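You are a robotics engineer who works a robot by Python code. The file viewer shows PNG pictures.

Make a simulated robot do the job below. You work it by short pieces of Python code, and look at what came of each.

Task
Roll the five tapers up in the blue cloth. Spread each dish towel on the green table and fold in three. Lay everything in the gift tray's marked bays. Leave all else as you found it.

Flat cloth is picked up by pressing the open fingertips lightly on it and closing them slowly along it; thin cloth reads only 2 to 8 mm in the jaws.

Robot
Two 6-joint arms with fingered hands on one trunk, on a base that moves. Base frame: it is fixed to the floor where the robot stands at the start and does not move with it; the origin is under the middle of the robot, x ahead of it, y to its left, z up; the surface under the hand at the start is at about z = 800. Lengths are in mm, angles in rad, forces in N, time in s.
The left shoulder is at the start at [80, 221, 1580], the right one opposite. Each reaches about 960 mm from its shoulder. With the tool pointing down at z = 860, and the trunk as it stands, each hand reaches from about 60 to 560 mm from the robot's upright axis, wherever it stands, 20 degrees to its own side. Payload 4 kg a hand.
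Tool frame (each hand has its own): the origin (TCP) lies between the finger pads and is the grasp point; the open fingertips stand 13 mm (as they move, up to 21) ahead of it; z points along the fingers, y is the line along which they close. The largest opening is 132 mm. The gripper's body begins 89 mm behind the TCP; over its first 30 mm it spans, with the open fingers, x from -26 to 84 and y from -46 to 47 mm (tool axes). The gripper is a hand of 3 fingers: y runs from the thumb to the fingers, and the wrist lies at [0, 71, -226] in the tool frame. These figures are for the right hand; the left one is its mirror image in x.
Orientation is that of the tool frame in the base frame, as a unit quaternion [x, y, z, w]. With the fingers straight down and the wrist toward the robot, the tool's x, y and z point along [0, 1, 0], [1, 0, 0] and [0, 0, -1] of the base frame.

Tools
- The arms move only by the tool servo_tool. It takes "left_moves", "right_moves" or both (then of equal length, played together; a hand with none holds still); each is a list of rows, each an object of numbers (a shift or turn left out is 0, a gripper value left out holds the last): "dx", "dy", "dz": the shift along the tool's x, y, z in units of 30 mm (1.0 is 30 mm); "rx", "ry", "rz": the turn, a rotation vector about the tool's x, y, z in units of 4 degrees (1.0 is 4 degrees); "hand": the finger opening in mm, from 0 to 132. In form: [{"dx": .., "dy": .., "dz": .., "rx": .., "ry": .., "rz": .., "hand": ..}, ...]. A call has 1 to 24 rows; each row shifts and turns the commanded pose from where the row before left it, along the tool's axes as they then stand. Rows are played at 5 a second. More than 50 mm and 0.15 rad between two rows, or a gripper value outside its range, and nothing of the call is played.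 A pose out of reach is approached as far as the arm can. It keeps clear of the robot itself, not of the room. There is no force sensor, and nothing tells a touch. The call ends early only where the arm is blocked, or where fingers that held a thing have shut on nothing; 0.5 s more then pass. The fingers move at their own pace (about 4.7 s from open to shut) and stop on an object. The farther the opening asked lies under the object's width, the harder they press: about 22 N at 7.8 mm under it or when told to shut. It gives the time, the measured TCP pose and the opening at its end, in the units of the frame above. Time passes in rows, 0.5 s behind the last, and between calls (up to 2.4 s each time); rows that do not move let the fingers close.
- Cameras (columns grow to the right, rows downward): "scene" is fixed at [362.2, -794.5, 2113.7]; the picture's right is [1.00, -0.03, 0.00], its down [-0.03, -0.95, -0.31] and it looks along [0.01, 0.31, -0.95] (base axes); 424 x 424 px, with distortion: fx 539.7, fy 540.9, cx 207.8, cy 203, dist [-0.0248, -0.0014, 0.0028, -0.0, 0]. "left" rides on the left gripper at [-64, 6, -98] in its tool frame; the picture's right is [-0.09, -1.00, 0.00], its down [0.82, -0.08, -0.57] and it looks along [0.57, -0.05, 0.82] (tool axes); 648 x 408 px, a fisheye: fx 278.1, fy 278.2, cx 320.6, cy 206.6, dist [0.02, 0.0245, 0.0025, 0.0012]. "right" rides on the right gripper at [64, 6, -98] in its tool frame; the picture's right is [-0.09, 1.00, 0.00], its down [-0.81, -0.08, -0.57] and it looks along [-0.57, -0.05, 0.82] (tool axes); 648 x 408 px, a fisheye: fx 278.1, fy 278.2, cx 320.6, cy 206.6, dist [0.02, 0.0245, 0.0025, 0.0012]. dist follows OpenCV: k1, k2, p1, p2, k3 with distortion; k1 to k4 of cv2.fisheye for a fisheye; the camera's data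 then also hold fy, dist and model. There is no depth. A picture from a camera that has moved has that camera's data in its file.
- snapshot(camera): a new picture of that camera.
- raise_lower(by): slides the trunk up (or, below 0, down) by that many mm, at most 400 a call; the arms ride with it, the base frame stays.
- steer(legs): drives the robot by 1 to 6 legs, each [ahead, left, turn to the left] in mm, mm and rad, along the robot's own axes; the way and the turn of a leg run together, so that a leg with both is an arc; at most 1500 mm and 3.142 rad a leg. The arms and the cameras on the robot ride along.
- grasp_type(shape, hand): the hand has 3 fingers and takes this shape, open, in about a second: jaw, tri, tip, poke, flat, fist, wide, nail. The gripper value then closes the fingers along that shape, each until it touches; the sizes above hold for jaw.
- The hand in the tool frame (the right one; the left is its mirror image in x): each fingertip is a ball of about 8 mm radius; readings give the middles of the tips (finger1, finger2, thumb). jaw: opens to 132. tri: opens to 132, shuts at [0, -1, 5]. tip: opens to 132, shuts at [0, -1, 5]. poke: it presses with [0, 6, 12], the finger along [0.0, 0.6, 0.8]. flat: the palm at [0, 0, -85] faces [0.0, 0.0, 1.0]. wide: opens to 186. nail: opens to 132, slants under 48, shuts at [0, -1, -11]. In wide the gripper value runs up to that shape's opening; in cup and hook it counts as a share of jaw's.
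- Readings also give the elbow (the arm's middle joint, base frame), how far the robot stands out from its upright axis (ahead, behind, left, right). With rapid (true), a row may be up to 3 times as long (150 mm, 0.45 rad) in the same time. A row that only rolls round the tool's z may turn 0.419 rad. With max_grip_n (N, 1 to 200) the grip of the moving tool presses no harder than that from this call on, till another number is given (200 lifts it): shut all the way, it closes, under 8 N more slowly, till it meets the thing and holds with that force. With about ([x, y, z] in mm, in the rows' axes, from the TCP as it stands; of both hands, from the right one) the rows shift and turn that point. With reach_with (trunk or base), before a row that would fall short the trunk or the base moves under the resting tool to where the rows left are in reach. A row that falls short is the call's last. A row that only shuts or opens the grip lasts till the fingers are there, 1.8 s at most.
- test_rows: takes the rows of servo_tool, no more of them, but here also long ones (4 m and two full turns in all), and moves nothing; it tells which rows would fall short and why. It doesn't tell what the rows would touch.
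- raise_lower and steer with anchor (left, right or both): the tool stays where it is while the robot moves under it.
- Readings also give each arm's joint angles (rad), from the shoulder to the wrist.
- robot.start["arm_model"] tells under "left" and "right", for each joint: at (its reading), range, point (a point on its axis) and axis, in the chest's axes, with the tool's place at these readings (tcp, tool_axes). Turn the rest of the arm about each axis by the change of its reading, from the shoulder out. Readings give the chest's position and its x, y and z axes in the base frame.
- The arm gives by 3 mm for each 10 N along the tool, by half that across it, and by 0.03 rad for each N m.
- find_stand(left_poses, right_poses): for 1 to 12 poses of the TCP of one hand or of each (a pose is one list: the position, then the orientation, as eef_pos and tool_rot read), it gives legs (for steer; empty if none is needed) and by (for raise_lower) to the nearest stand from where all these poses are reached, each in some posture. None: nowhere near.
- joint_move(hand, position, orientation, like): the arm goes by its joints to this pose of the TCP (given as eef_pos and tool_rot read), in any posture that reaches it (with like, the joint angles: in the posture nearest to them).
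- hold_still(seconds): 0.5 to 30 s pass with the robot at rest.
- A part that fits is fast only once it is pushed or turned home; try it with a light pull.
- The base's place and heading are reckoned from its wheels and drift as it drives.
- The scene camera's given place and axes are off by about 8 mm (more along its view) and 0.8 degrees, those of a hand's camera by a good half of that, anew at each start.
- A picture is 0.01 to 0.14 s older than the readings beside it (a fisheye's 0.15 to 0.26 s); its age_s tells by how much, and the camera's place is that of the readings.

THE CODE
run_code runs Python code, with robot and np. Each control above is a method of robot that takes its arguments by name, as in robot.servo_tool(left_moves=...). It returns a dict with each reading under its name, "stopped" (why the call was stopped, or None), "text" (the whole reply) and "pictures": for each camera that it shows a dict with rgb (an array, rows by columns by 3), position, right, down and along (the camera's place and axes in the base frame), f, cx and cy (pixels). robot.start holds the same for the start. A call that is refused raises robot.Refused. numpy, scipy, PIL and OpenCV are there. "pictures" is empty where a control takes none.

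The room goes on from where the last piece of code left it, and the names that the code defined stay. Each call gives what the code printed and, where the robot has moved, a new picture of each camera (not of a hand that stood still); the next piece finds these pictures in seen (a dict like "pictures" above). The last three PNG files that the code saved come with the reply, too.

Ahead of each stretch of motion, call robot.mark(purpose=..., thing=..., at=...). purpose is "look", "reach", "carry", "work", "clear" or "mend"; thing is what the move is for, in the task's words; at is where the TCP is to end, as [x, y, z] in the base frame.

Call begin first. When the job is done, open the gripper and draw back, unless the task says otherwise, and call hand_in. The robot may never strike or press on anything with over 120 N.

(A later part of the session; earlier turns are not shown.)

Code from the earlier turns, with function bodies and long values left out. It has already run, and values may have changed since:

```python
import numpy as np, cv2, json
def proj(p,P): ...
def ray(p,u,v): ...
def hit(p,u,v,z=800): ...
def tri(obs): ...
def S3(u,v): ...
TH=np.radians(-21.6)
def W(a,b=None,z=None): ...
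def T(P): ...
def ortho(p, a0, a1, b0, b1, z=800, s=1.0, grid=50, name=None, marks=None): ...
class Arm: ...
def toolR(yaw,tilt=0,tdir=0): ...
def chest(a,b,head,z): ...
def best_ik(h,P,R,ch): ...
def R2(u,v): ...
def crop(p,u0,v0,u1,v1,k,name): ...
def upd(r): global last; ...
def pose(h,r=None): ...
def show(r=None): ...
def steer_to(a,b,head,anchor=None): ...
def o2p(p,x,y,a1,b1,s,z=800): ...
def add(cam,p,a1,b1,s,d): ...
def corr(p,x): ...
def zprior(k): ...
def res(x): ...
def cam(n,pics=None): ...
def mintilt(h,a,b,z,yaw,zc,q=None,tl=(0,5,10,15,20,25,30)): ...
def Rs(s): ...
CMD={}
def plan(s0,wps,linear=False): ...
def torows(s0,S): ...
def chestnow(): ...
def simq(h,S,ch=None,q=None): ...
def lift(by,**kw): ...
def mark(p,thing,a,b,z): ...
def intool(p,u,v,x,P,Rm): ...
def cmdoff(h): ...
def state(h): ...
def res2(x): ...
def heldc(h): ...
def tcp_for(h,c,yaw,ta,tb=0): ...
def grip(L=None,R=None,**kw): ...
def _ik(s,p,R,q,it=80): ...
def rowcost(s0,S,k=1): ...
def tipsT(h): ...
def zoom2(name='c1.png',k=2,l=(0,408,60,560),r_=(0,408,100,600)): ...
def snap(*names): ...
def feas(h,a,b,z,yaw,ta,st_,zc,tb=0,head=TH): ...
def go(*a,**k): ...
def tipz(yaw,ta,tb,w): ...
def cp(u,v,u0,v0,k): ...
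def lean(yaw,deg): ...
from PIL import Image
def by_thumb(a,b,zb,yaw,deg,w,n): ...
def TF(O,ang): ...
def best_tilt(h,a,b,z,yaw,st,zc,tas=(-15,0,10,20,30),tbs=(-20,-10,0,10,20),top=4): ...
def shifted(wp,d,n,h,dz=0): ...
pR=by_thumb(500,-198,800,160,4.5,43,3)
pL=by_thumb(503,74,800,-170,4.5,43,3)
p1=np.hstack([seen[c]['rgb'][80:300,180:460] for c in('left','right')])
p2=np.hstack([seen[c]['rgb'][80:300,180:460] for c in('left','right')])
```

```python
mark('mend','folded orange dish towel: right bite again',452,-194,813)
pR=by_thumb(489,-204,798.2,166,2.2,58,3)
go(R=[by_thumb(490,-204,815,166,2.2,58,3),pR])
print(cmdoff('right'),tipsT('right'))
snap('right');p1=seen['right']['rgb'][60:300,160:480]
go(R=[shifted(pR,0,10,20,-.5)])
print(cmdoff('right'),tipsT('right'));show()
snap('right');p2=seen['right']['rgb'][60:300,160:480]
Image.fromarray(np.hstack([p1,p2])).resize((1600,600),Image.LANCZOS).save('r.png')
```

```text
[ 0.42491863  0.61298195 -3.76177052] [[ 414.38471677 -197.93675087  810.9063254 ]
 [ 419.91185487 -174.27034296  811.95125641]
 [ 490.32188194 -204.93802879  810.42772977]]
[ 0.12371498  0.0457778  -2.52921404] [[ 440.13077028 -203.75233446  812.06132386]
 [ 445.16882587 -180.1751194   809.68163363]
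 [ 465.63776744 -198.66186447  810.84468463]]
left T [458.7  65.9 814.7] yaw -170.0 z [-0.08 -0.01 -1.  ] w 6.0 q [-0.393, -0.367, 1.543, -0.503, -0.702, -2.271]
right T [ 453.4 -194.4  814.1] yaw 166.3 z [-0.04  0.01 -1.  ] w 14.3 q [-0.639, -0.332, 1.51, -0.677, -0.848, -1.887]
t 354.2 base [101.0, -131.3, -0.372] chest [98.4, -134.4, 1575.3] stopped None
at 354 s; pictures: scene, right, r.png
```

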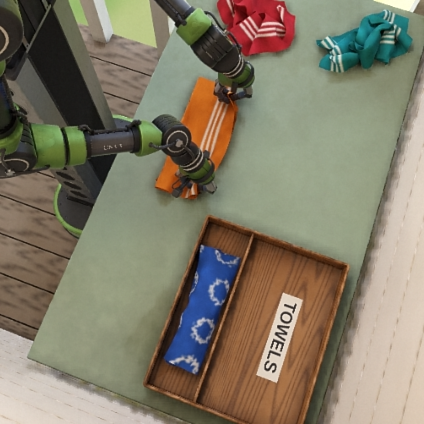

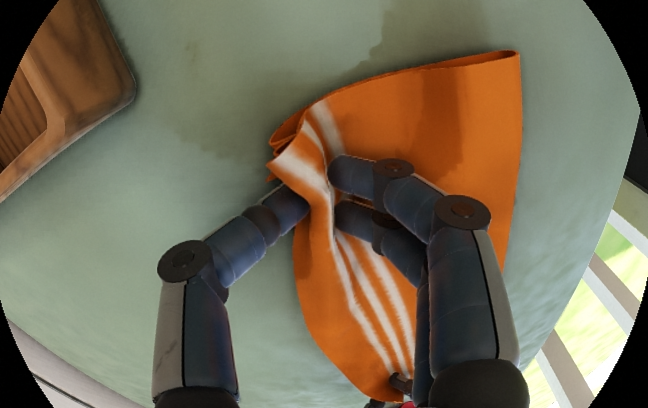

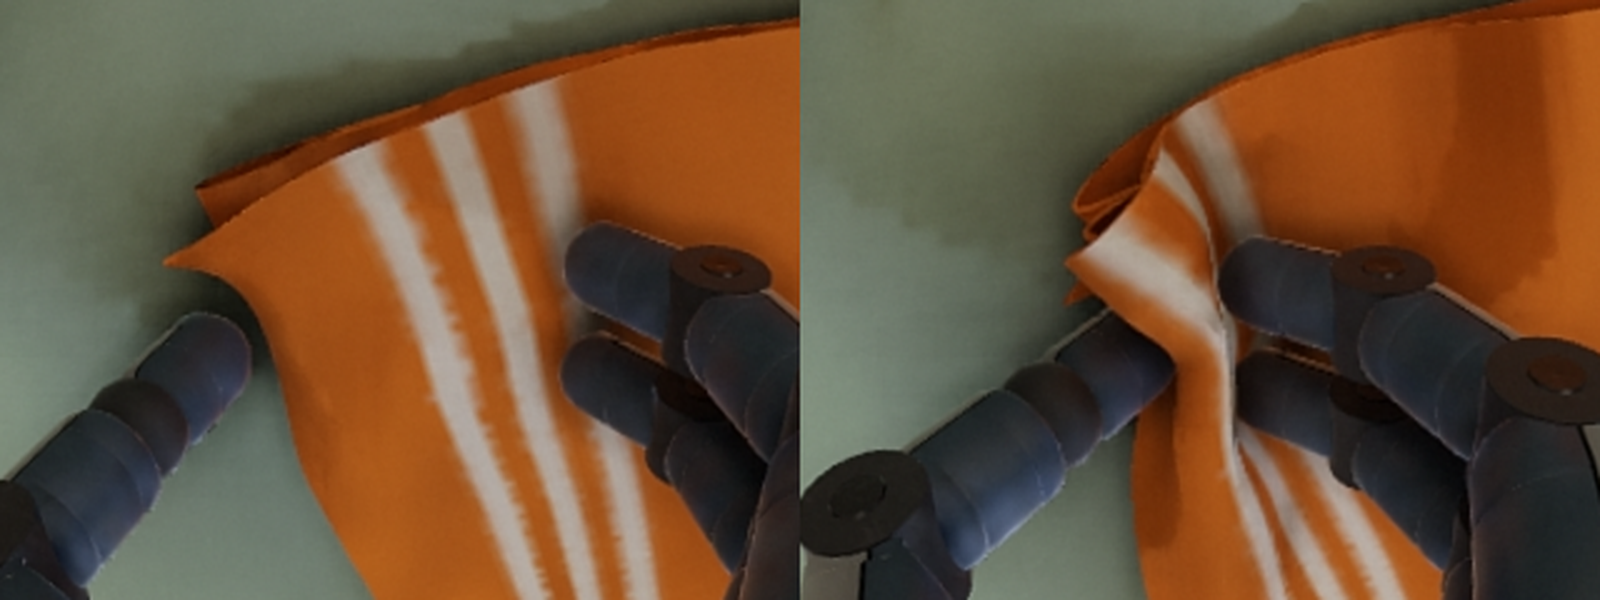

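```python
grip(R=0)
mark('carry','folded orange dish towel',450,-62,890)
go(L=[dict(n=2,z=840,a=457,b=64),dict(n=3,z=885,a=445,b=63,ta=0,tb=0)],R=[dict(n=2,z=840,a=452,b=-192),dict(n=3,z=885,a=441,b=-190,ta=0,tb=0,yaw=162)])
show()
snap('right','left','scene')
Image.fromarray(seen['right']['rgb']).resize((1296,816)).save('r.png')
Image.fromarray(seen['left']['rgb']).resize((1296,816)).save('l.png')
ortho(cam('scene'),280,600,-300,200,z=808,s=2.5,name='s.png')
```

```text
left T [445.1  62.7 884.8] yaw -170.2 z [-0. -0. -1.] w 5.7 q [-0.487, -0.503, 1.836, -0.555, -0.829, -2.213]
right T [ 440.5 -190.4  885.3] yaw 161.8 z [ 0. -0. -1.] w 8.8 q [-0.754, -0.426, 1.789, -0.696, -1.1, -1.824]
t 356.8 base [101.0, -131.3, -0.372] chest [99.0, -134.6, 1575.2] stopped None
at 357 s; pictures: scene, right, left, r.png, l.png, s.png
```

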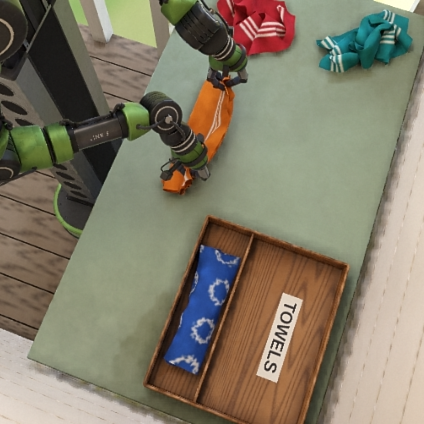

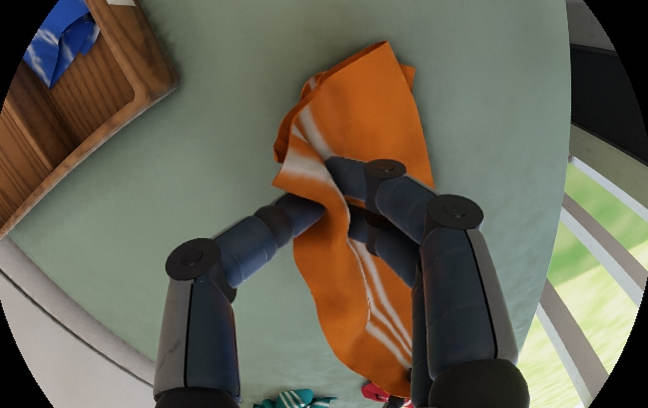

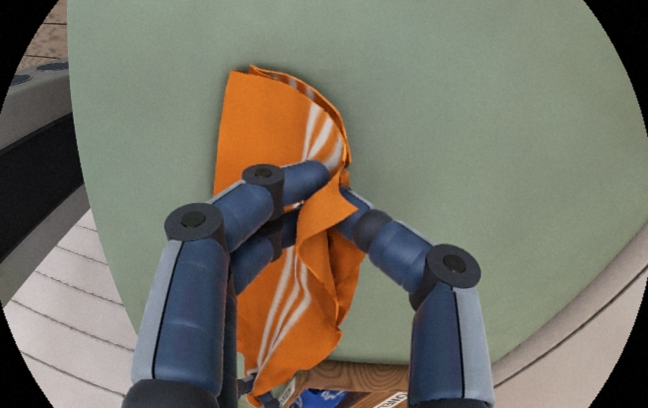

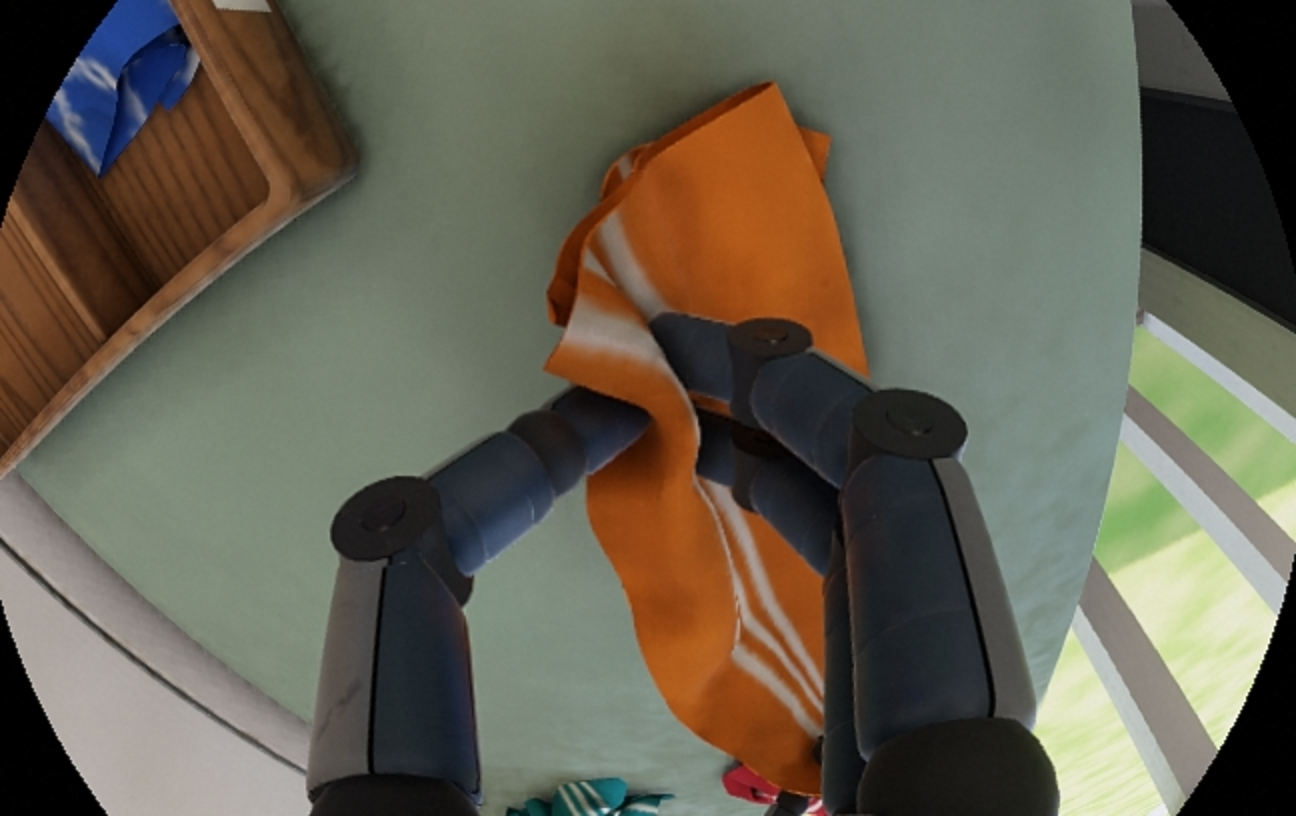

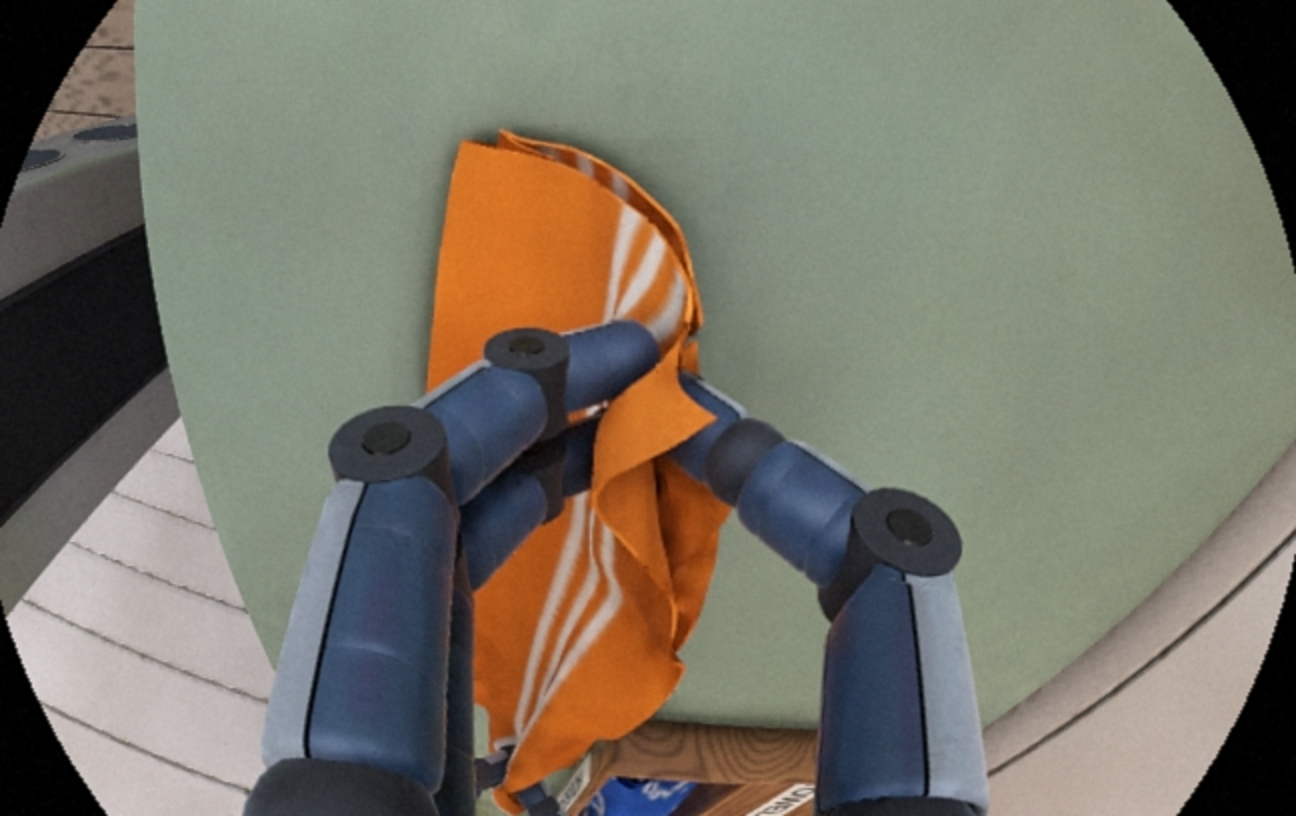

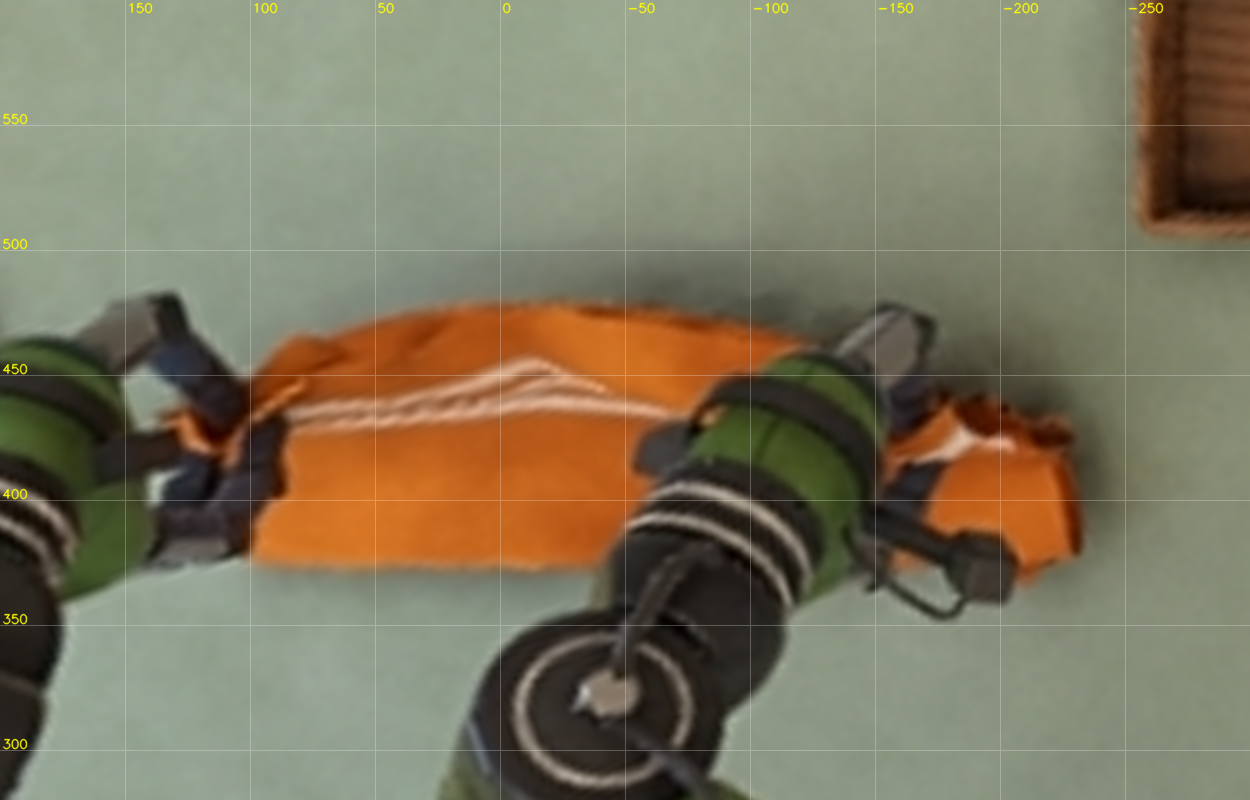

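```python
print(feas('left',665,-349,1070,-168,10,(142,-345),1575),feas('right',660,-607,1070,160,10,(142,-345),1575))
print(feas('left',500,40,1040,-168,0,(142,-85),1575),feas('right',495,-218,1040,160,8,(142,-85),1575))
mark('carry','folded orange dish towel to the TOWELS bay',662,-478,965)
go(L=[dict(n=3,a=450,b=62,z=960),dict(n=4,a=500,b=40,z=1040,ta=6)],R=[dict(n=3,a=446,b=-195,z=960),dict(n=4,a=497,b=-219,z=1040,ta=6,yaw=160)])
steer_to(142,-345,TH);CMD.clear()
show()
snap('right','left','scene')
Image.fromarray(seen['scene']['rgb']).resize((1060,1060)).save('s.png')
```

```text
[-0.63  0.1   1.79 -0.61 -1.27 -2.3 ] [ 0.06 -0.11  2.03 -0.2  -1.08 -2.81]
[-0.5  -0.38  2.22 -0.45 -1.3  -2.43] [-0.57 -0.47  2.24 -0.64 -1.23 -2.16]
left T [ 501.2 -222.4 1039.1] yaw -170.4 z [ 0.1  -0.   -0.99] w 5.7 q [-0.52, -0.445, 2.232, -0.51, -1.159, -2.396]
right T [ 497.8 -481.4 1039.7] yaw 159.6 z [ 0.1  -0.   -0.99] w 8.3 q [-0.545, -0.436, 2.227, -0.606, -1.267, -2.203]
t 361.6 base [2.3, -377.6, -0.378] chest [4.7, -374.9, 1575.2] stopped None
at 362 s; pictures: scene, right, left, s.png
```

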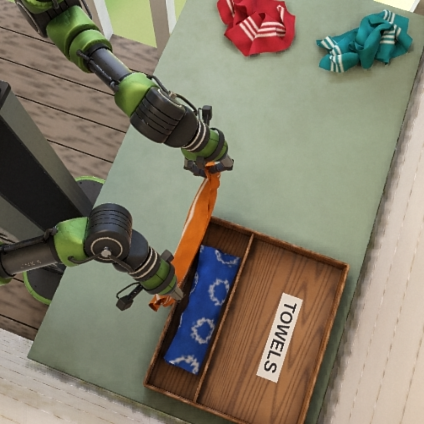

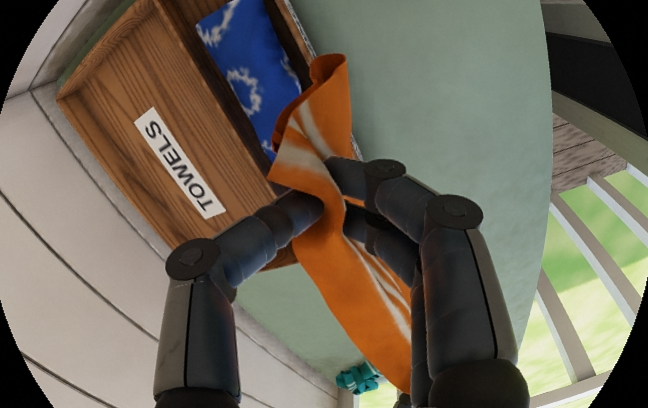

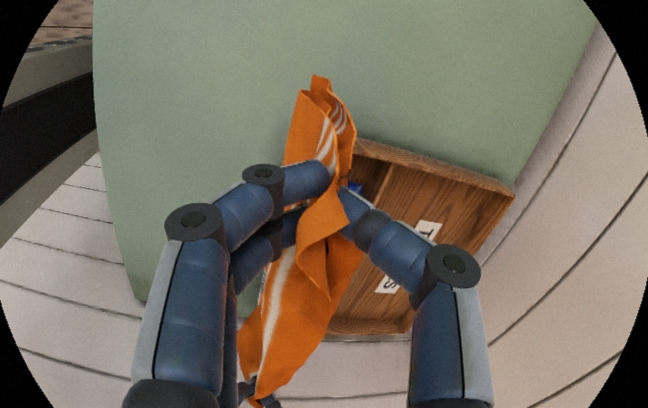

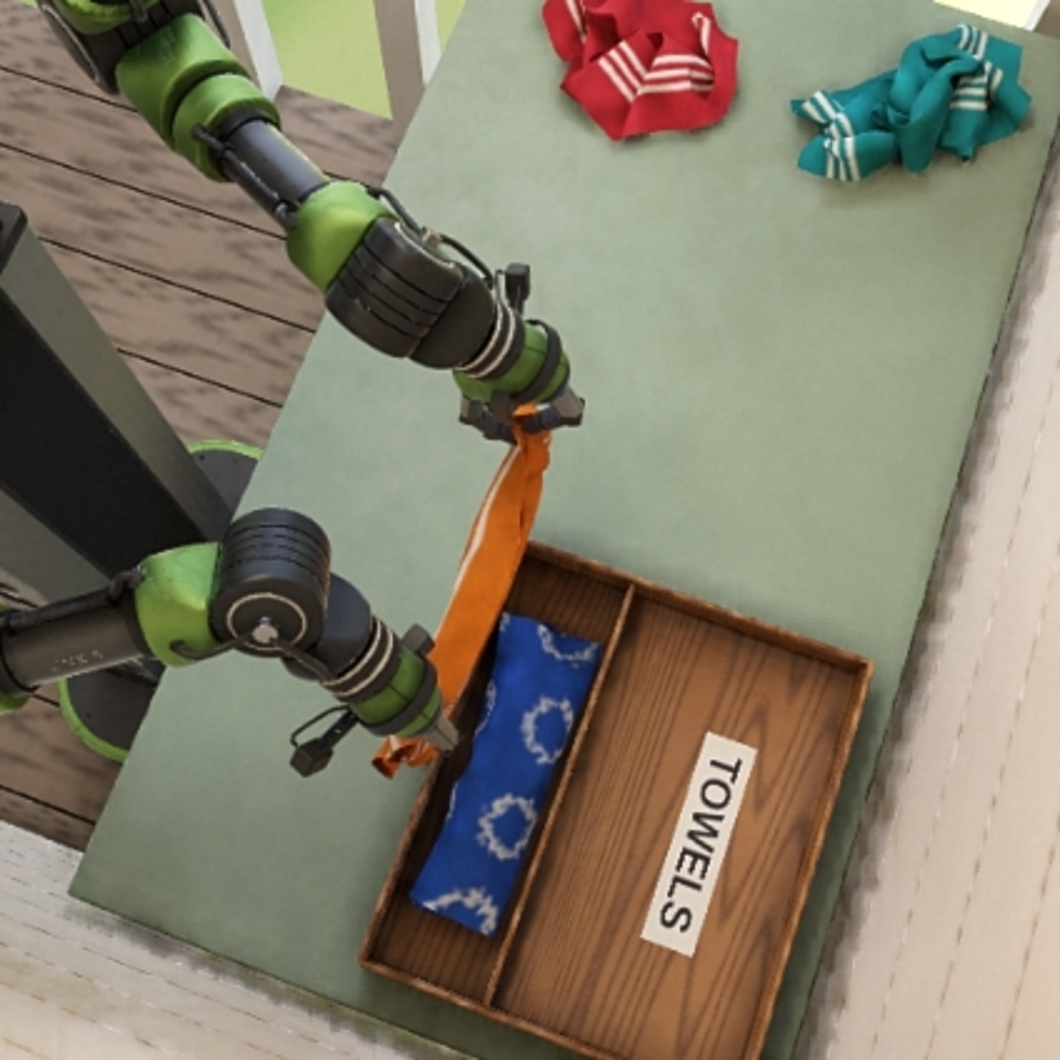

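```python
ortho(cam('right'),480,900,-720,-230,z=852,s=2,name='r.png')
ortho(cam('left'),480,900,-720,-230,z=852,s=2,name='l.png')
ortho(cam('scene'),480,900,-720,-230,z=852,s=2,name='s.png')
S_free=seen['scene']
```

```text
at 362 s; pictures: r.png, l.png, s.png
```

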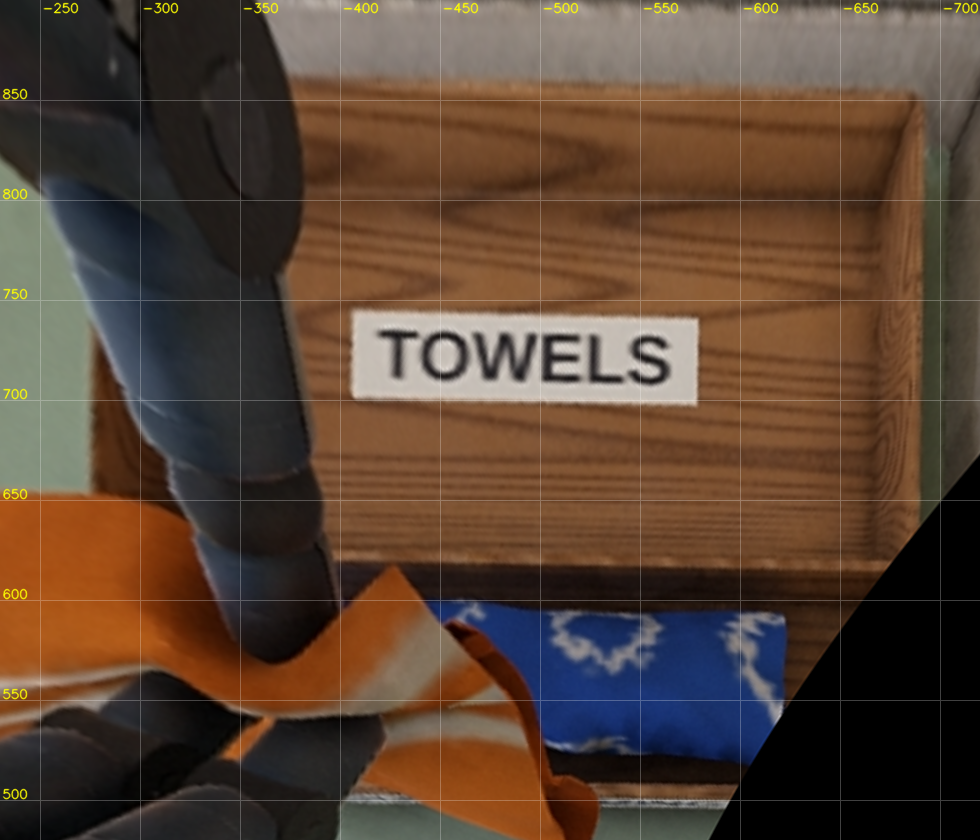

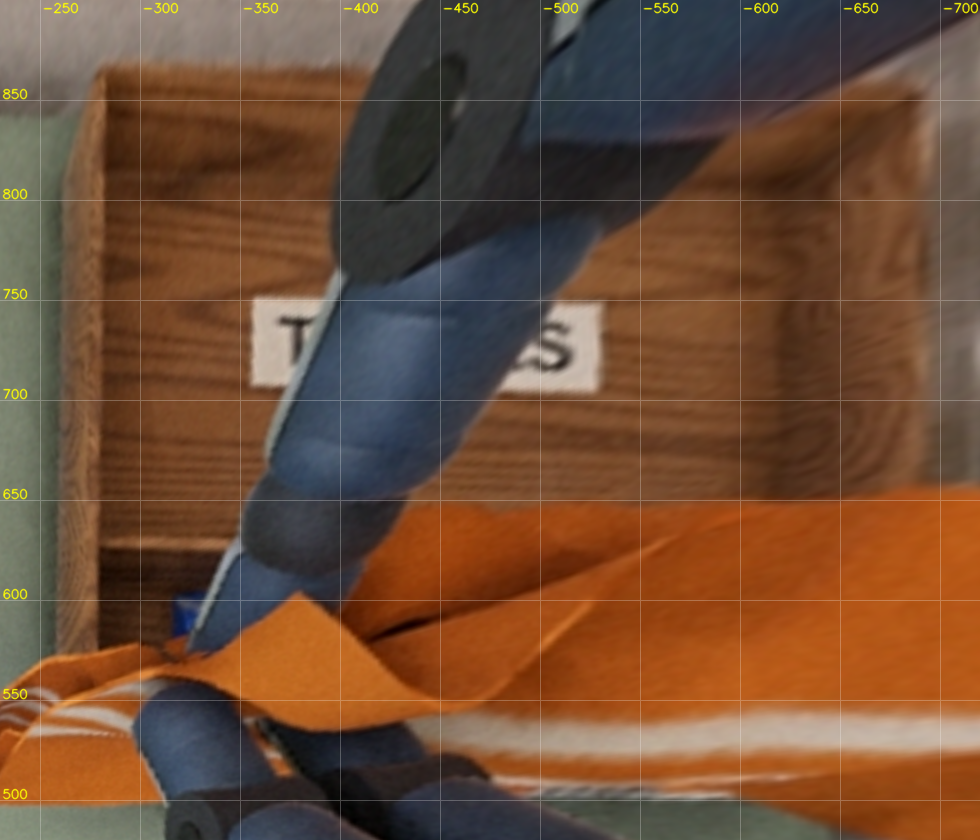

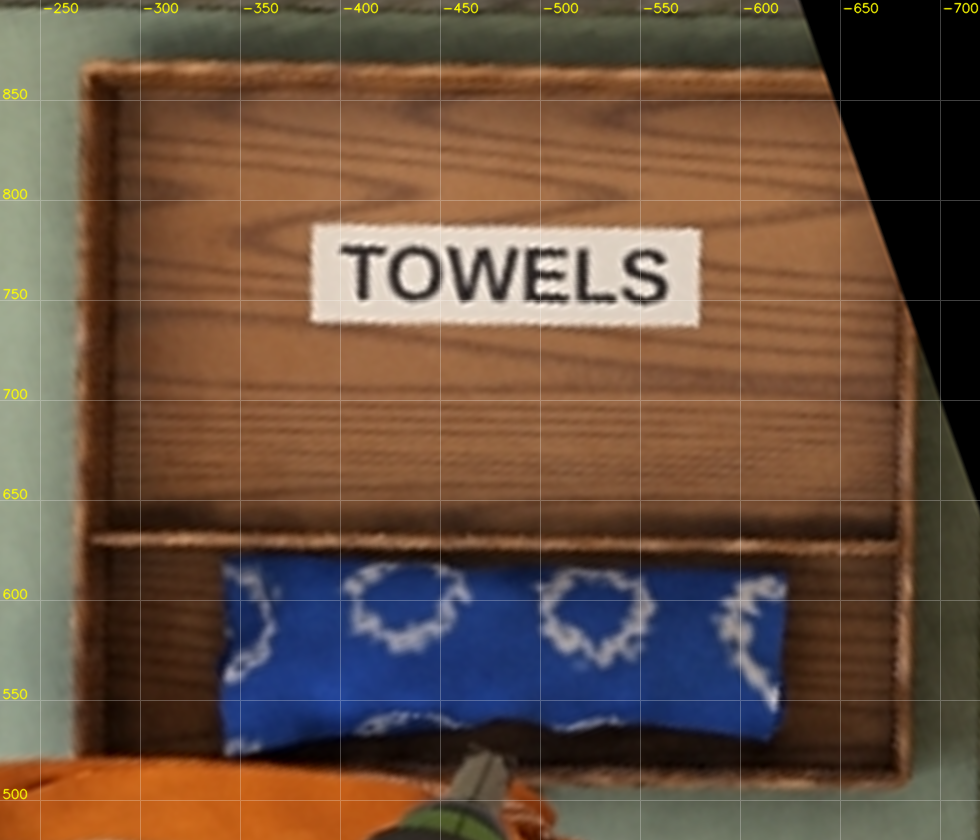

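```python
mark('carry','folded orange dish towel into the TOWELS bay',786,-483,838)
go(L=[dict(n=8,a=657,b=-353,z=1062,ta=8,yaw=-170)],R=[dict(n=8,a=654,b=-612,z=1062,ta=8,yaw=158)])
lift(-105)
Lw=[dict(n=1,a=667,z=944),dict(n=2,a=702,z=915,ta=10),dict(n=2,a=746,z=876,ta=14),dict(n=3,a=789,z=836,ta=18)]
Rw=[dict(n=1,a=664,z=942),dict(n=2,a=699,z=913,ta=10),dict(n=2,a=742,z=875,ta=14),dict(n=3,a=783,z=836,ta=18)]
go(L=Lw,R=Rw)
show()
snap('right','left','scene')
Image.fromarray(seen['right']['rgb']).resize((1296,816)).save('r.png')
Image.fromarray(seen['left']['rgb']).resize((1296,816)).save('l.png')
ortho(cam('scene'),480,900,-720,-230,z=812,s=2,name='s.png')
```

```text
left T [ 789.4 -353.   835.9] yaw -169.4 z [ 0.31  0.   -0.95] w 5.7 q [-0.497, 0.335, 1.058, -0.892, -0.698, -1.946]
right T [ 783.3 -612.   835.6] yaw 157.1 z [ 0.3  -0.   -0.95] w 8.3 q [0.028, 0.147, 1.323, -0.442, -0.538, -2.473]
t 370.1 base [3.2, -377.3, -0.378] chest [5.0, -381.7, 1470.1] stopped None
at 370 s; pictures: scene, right, left, r.png, l.png, s.png
```

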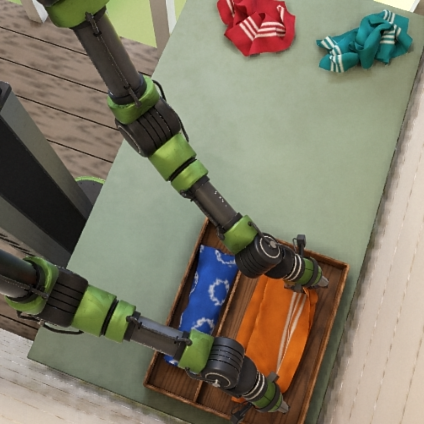

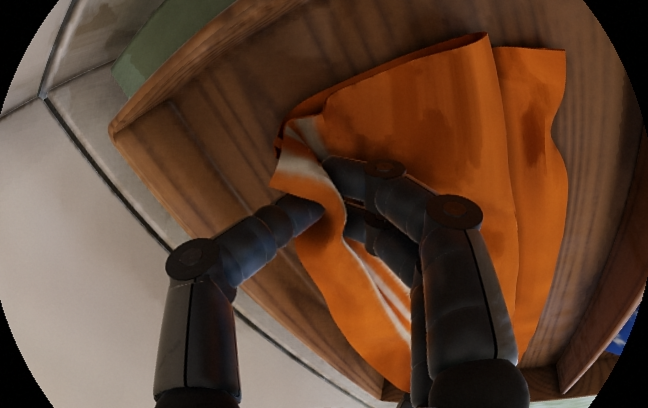

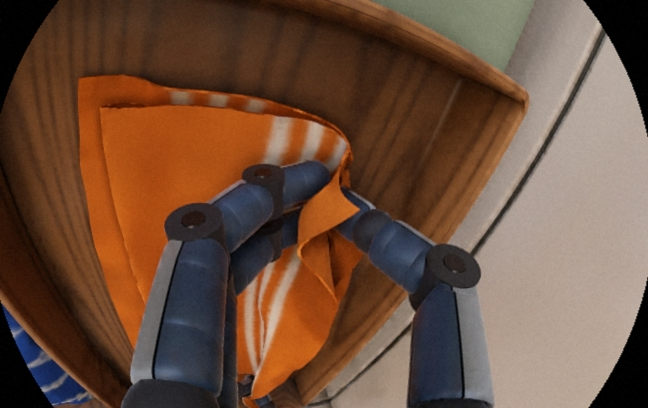

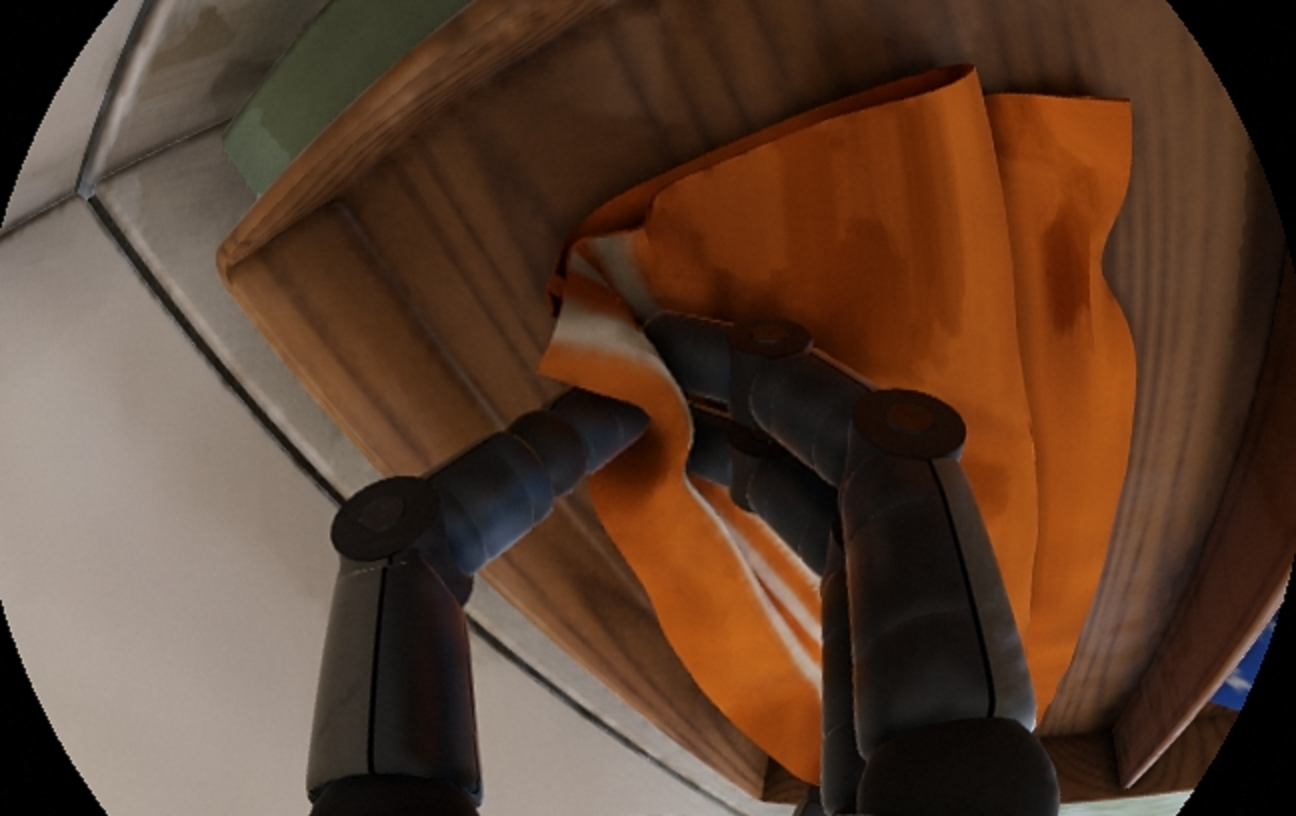

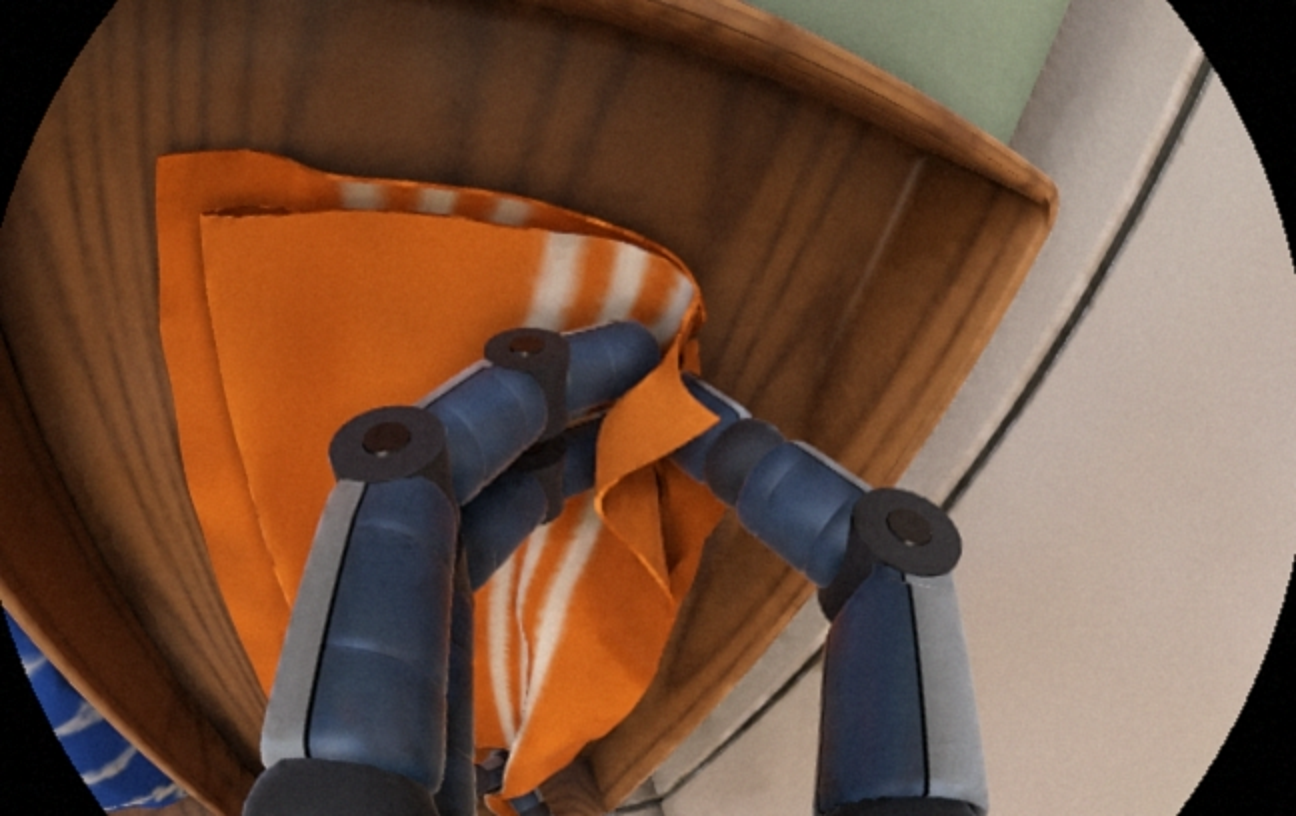

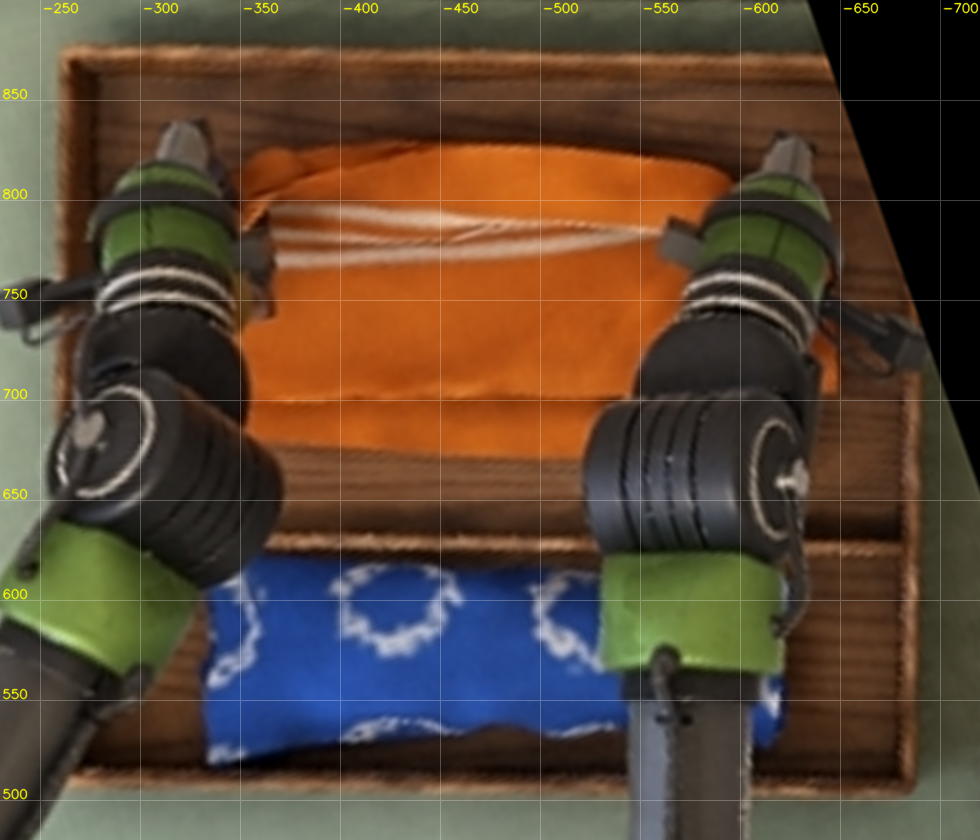

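```python
mark('clear','folded orange dish towel',760,-483,920)
go(L=[dict(n=6,a=795,z=836,h=36),dict(n=2,a=803,z=856),dict(n=4,a=770,z=920)],R=[dict(n=6,a=790,z=836,h=40),dict(n=2,a=796,z=858),dict(n=4,a=765,z=920)])
show()
snap('right','left','scene')
ortho(cam('right'),600,900,-720,-380,z=812,s=3,name='r.png')
ortho(cam('left'),600,900,-580,-240,z=812,s=3,name='l.png')
ortho(cam('scene'),480,900,-720,-230,z=812,s=2,name='s.png')
```

```text
left T [ 769.9 -352.7  918.7] yaw -169.4 z [ 0.31  0.   -0.95] w 38.5 q [-0.517, 0.246, 1.428, -0.709, -0.909, -2.208]
right T [ 765.  -612.1  919.2] yaw 157.0 z [ 0.3   0.   -0.95] w 41.1 q [0.028, 0.077, 1.651, -0.316, -0.778, -2.63]
t 373.7 base [3.2, -377.3, -0.378] chest [4.5, -381.4, 1470.1] stopped None
at 374 s; pictures: scene, right, left, r.png, l.png, s.png
```

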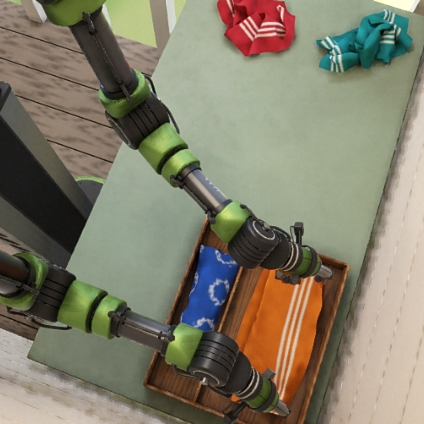

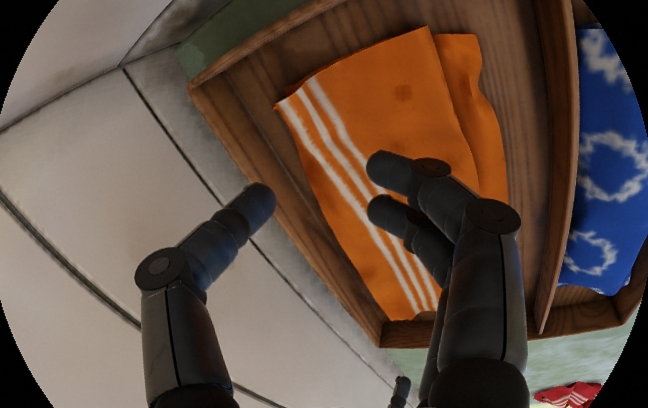

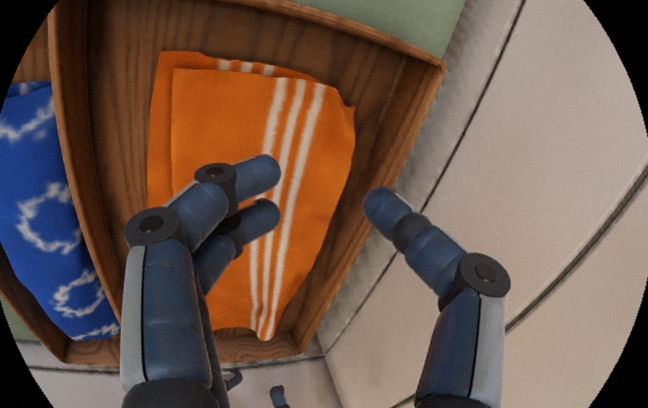

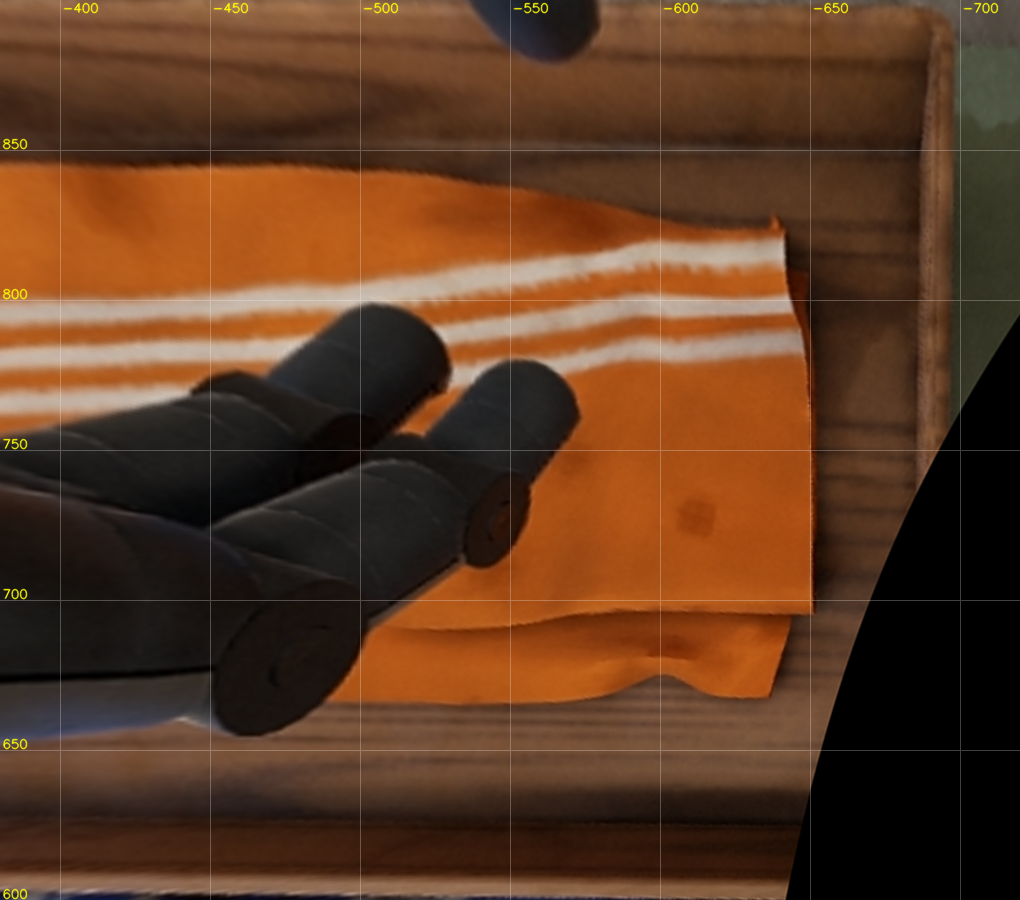

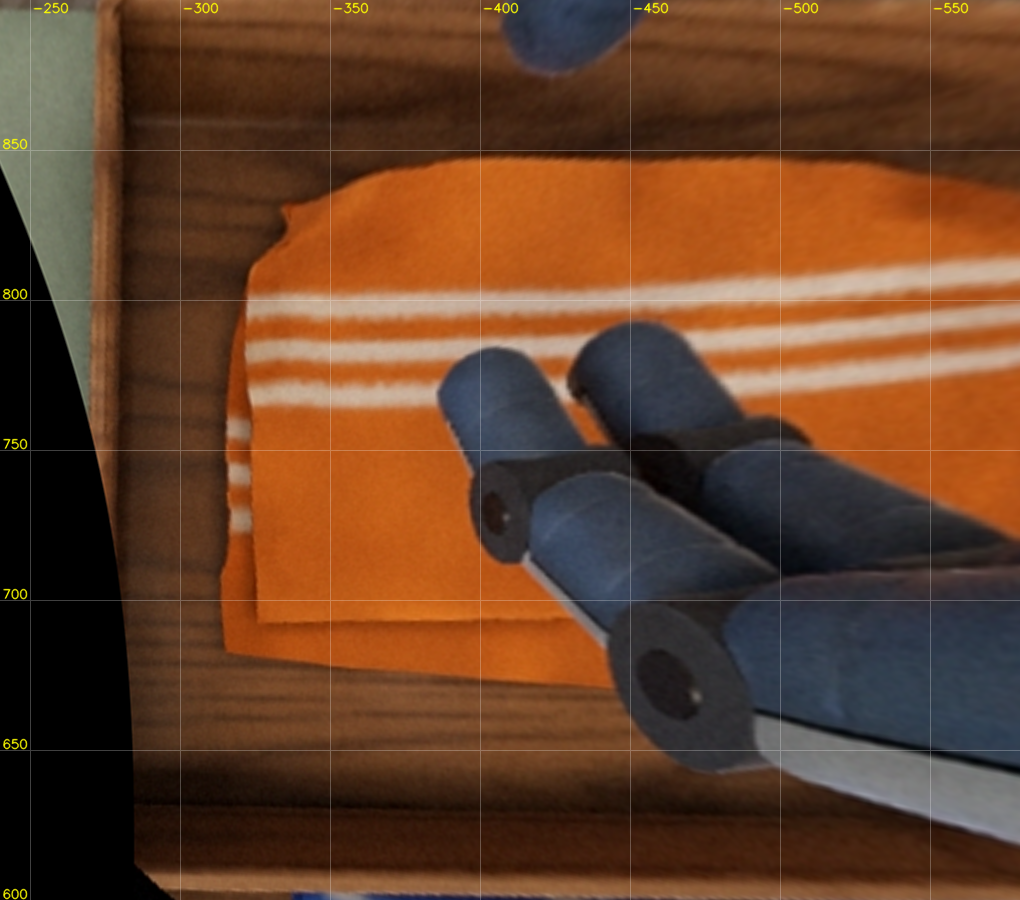

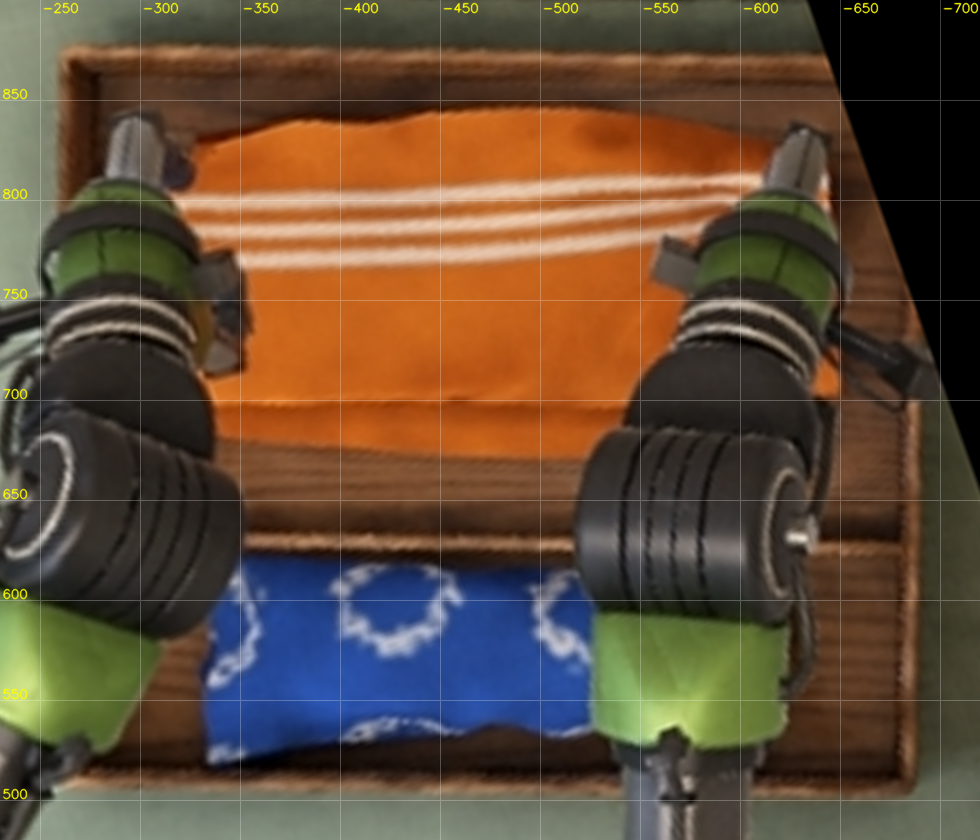

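```python
crop(seen['left'],200,270,330,380,8,'l.png')
crop(seen['right'],250,50,380,170,8,'r.png')
print(cam('left')['position'] if isinstance(cam('left'),dict) else '',)
```

```text
[ 567.87434106 -532.77637379 1009.10440365]
at 374 s; pictures: l.png, r.png
```

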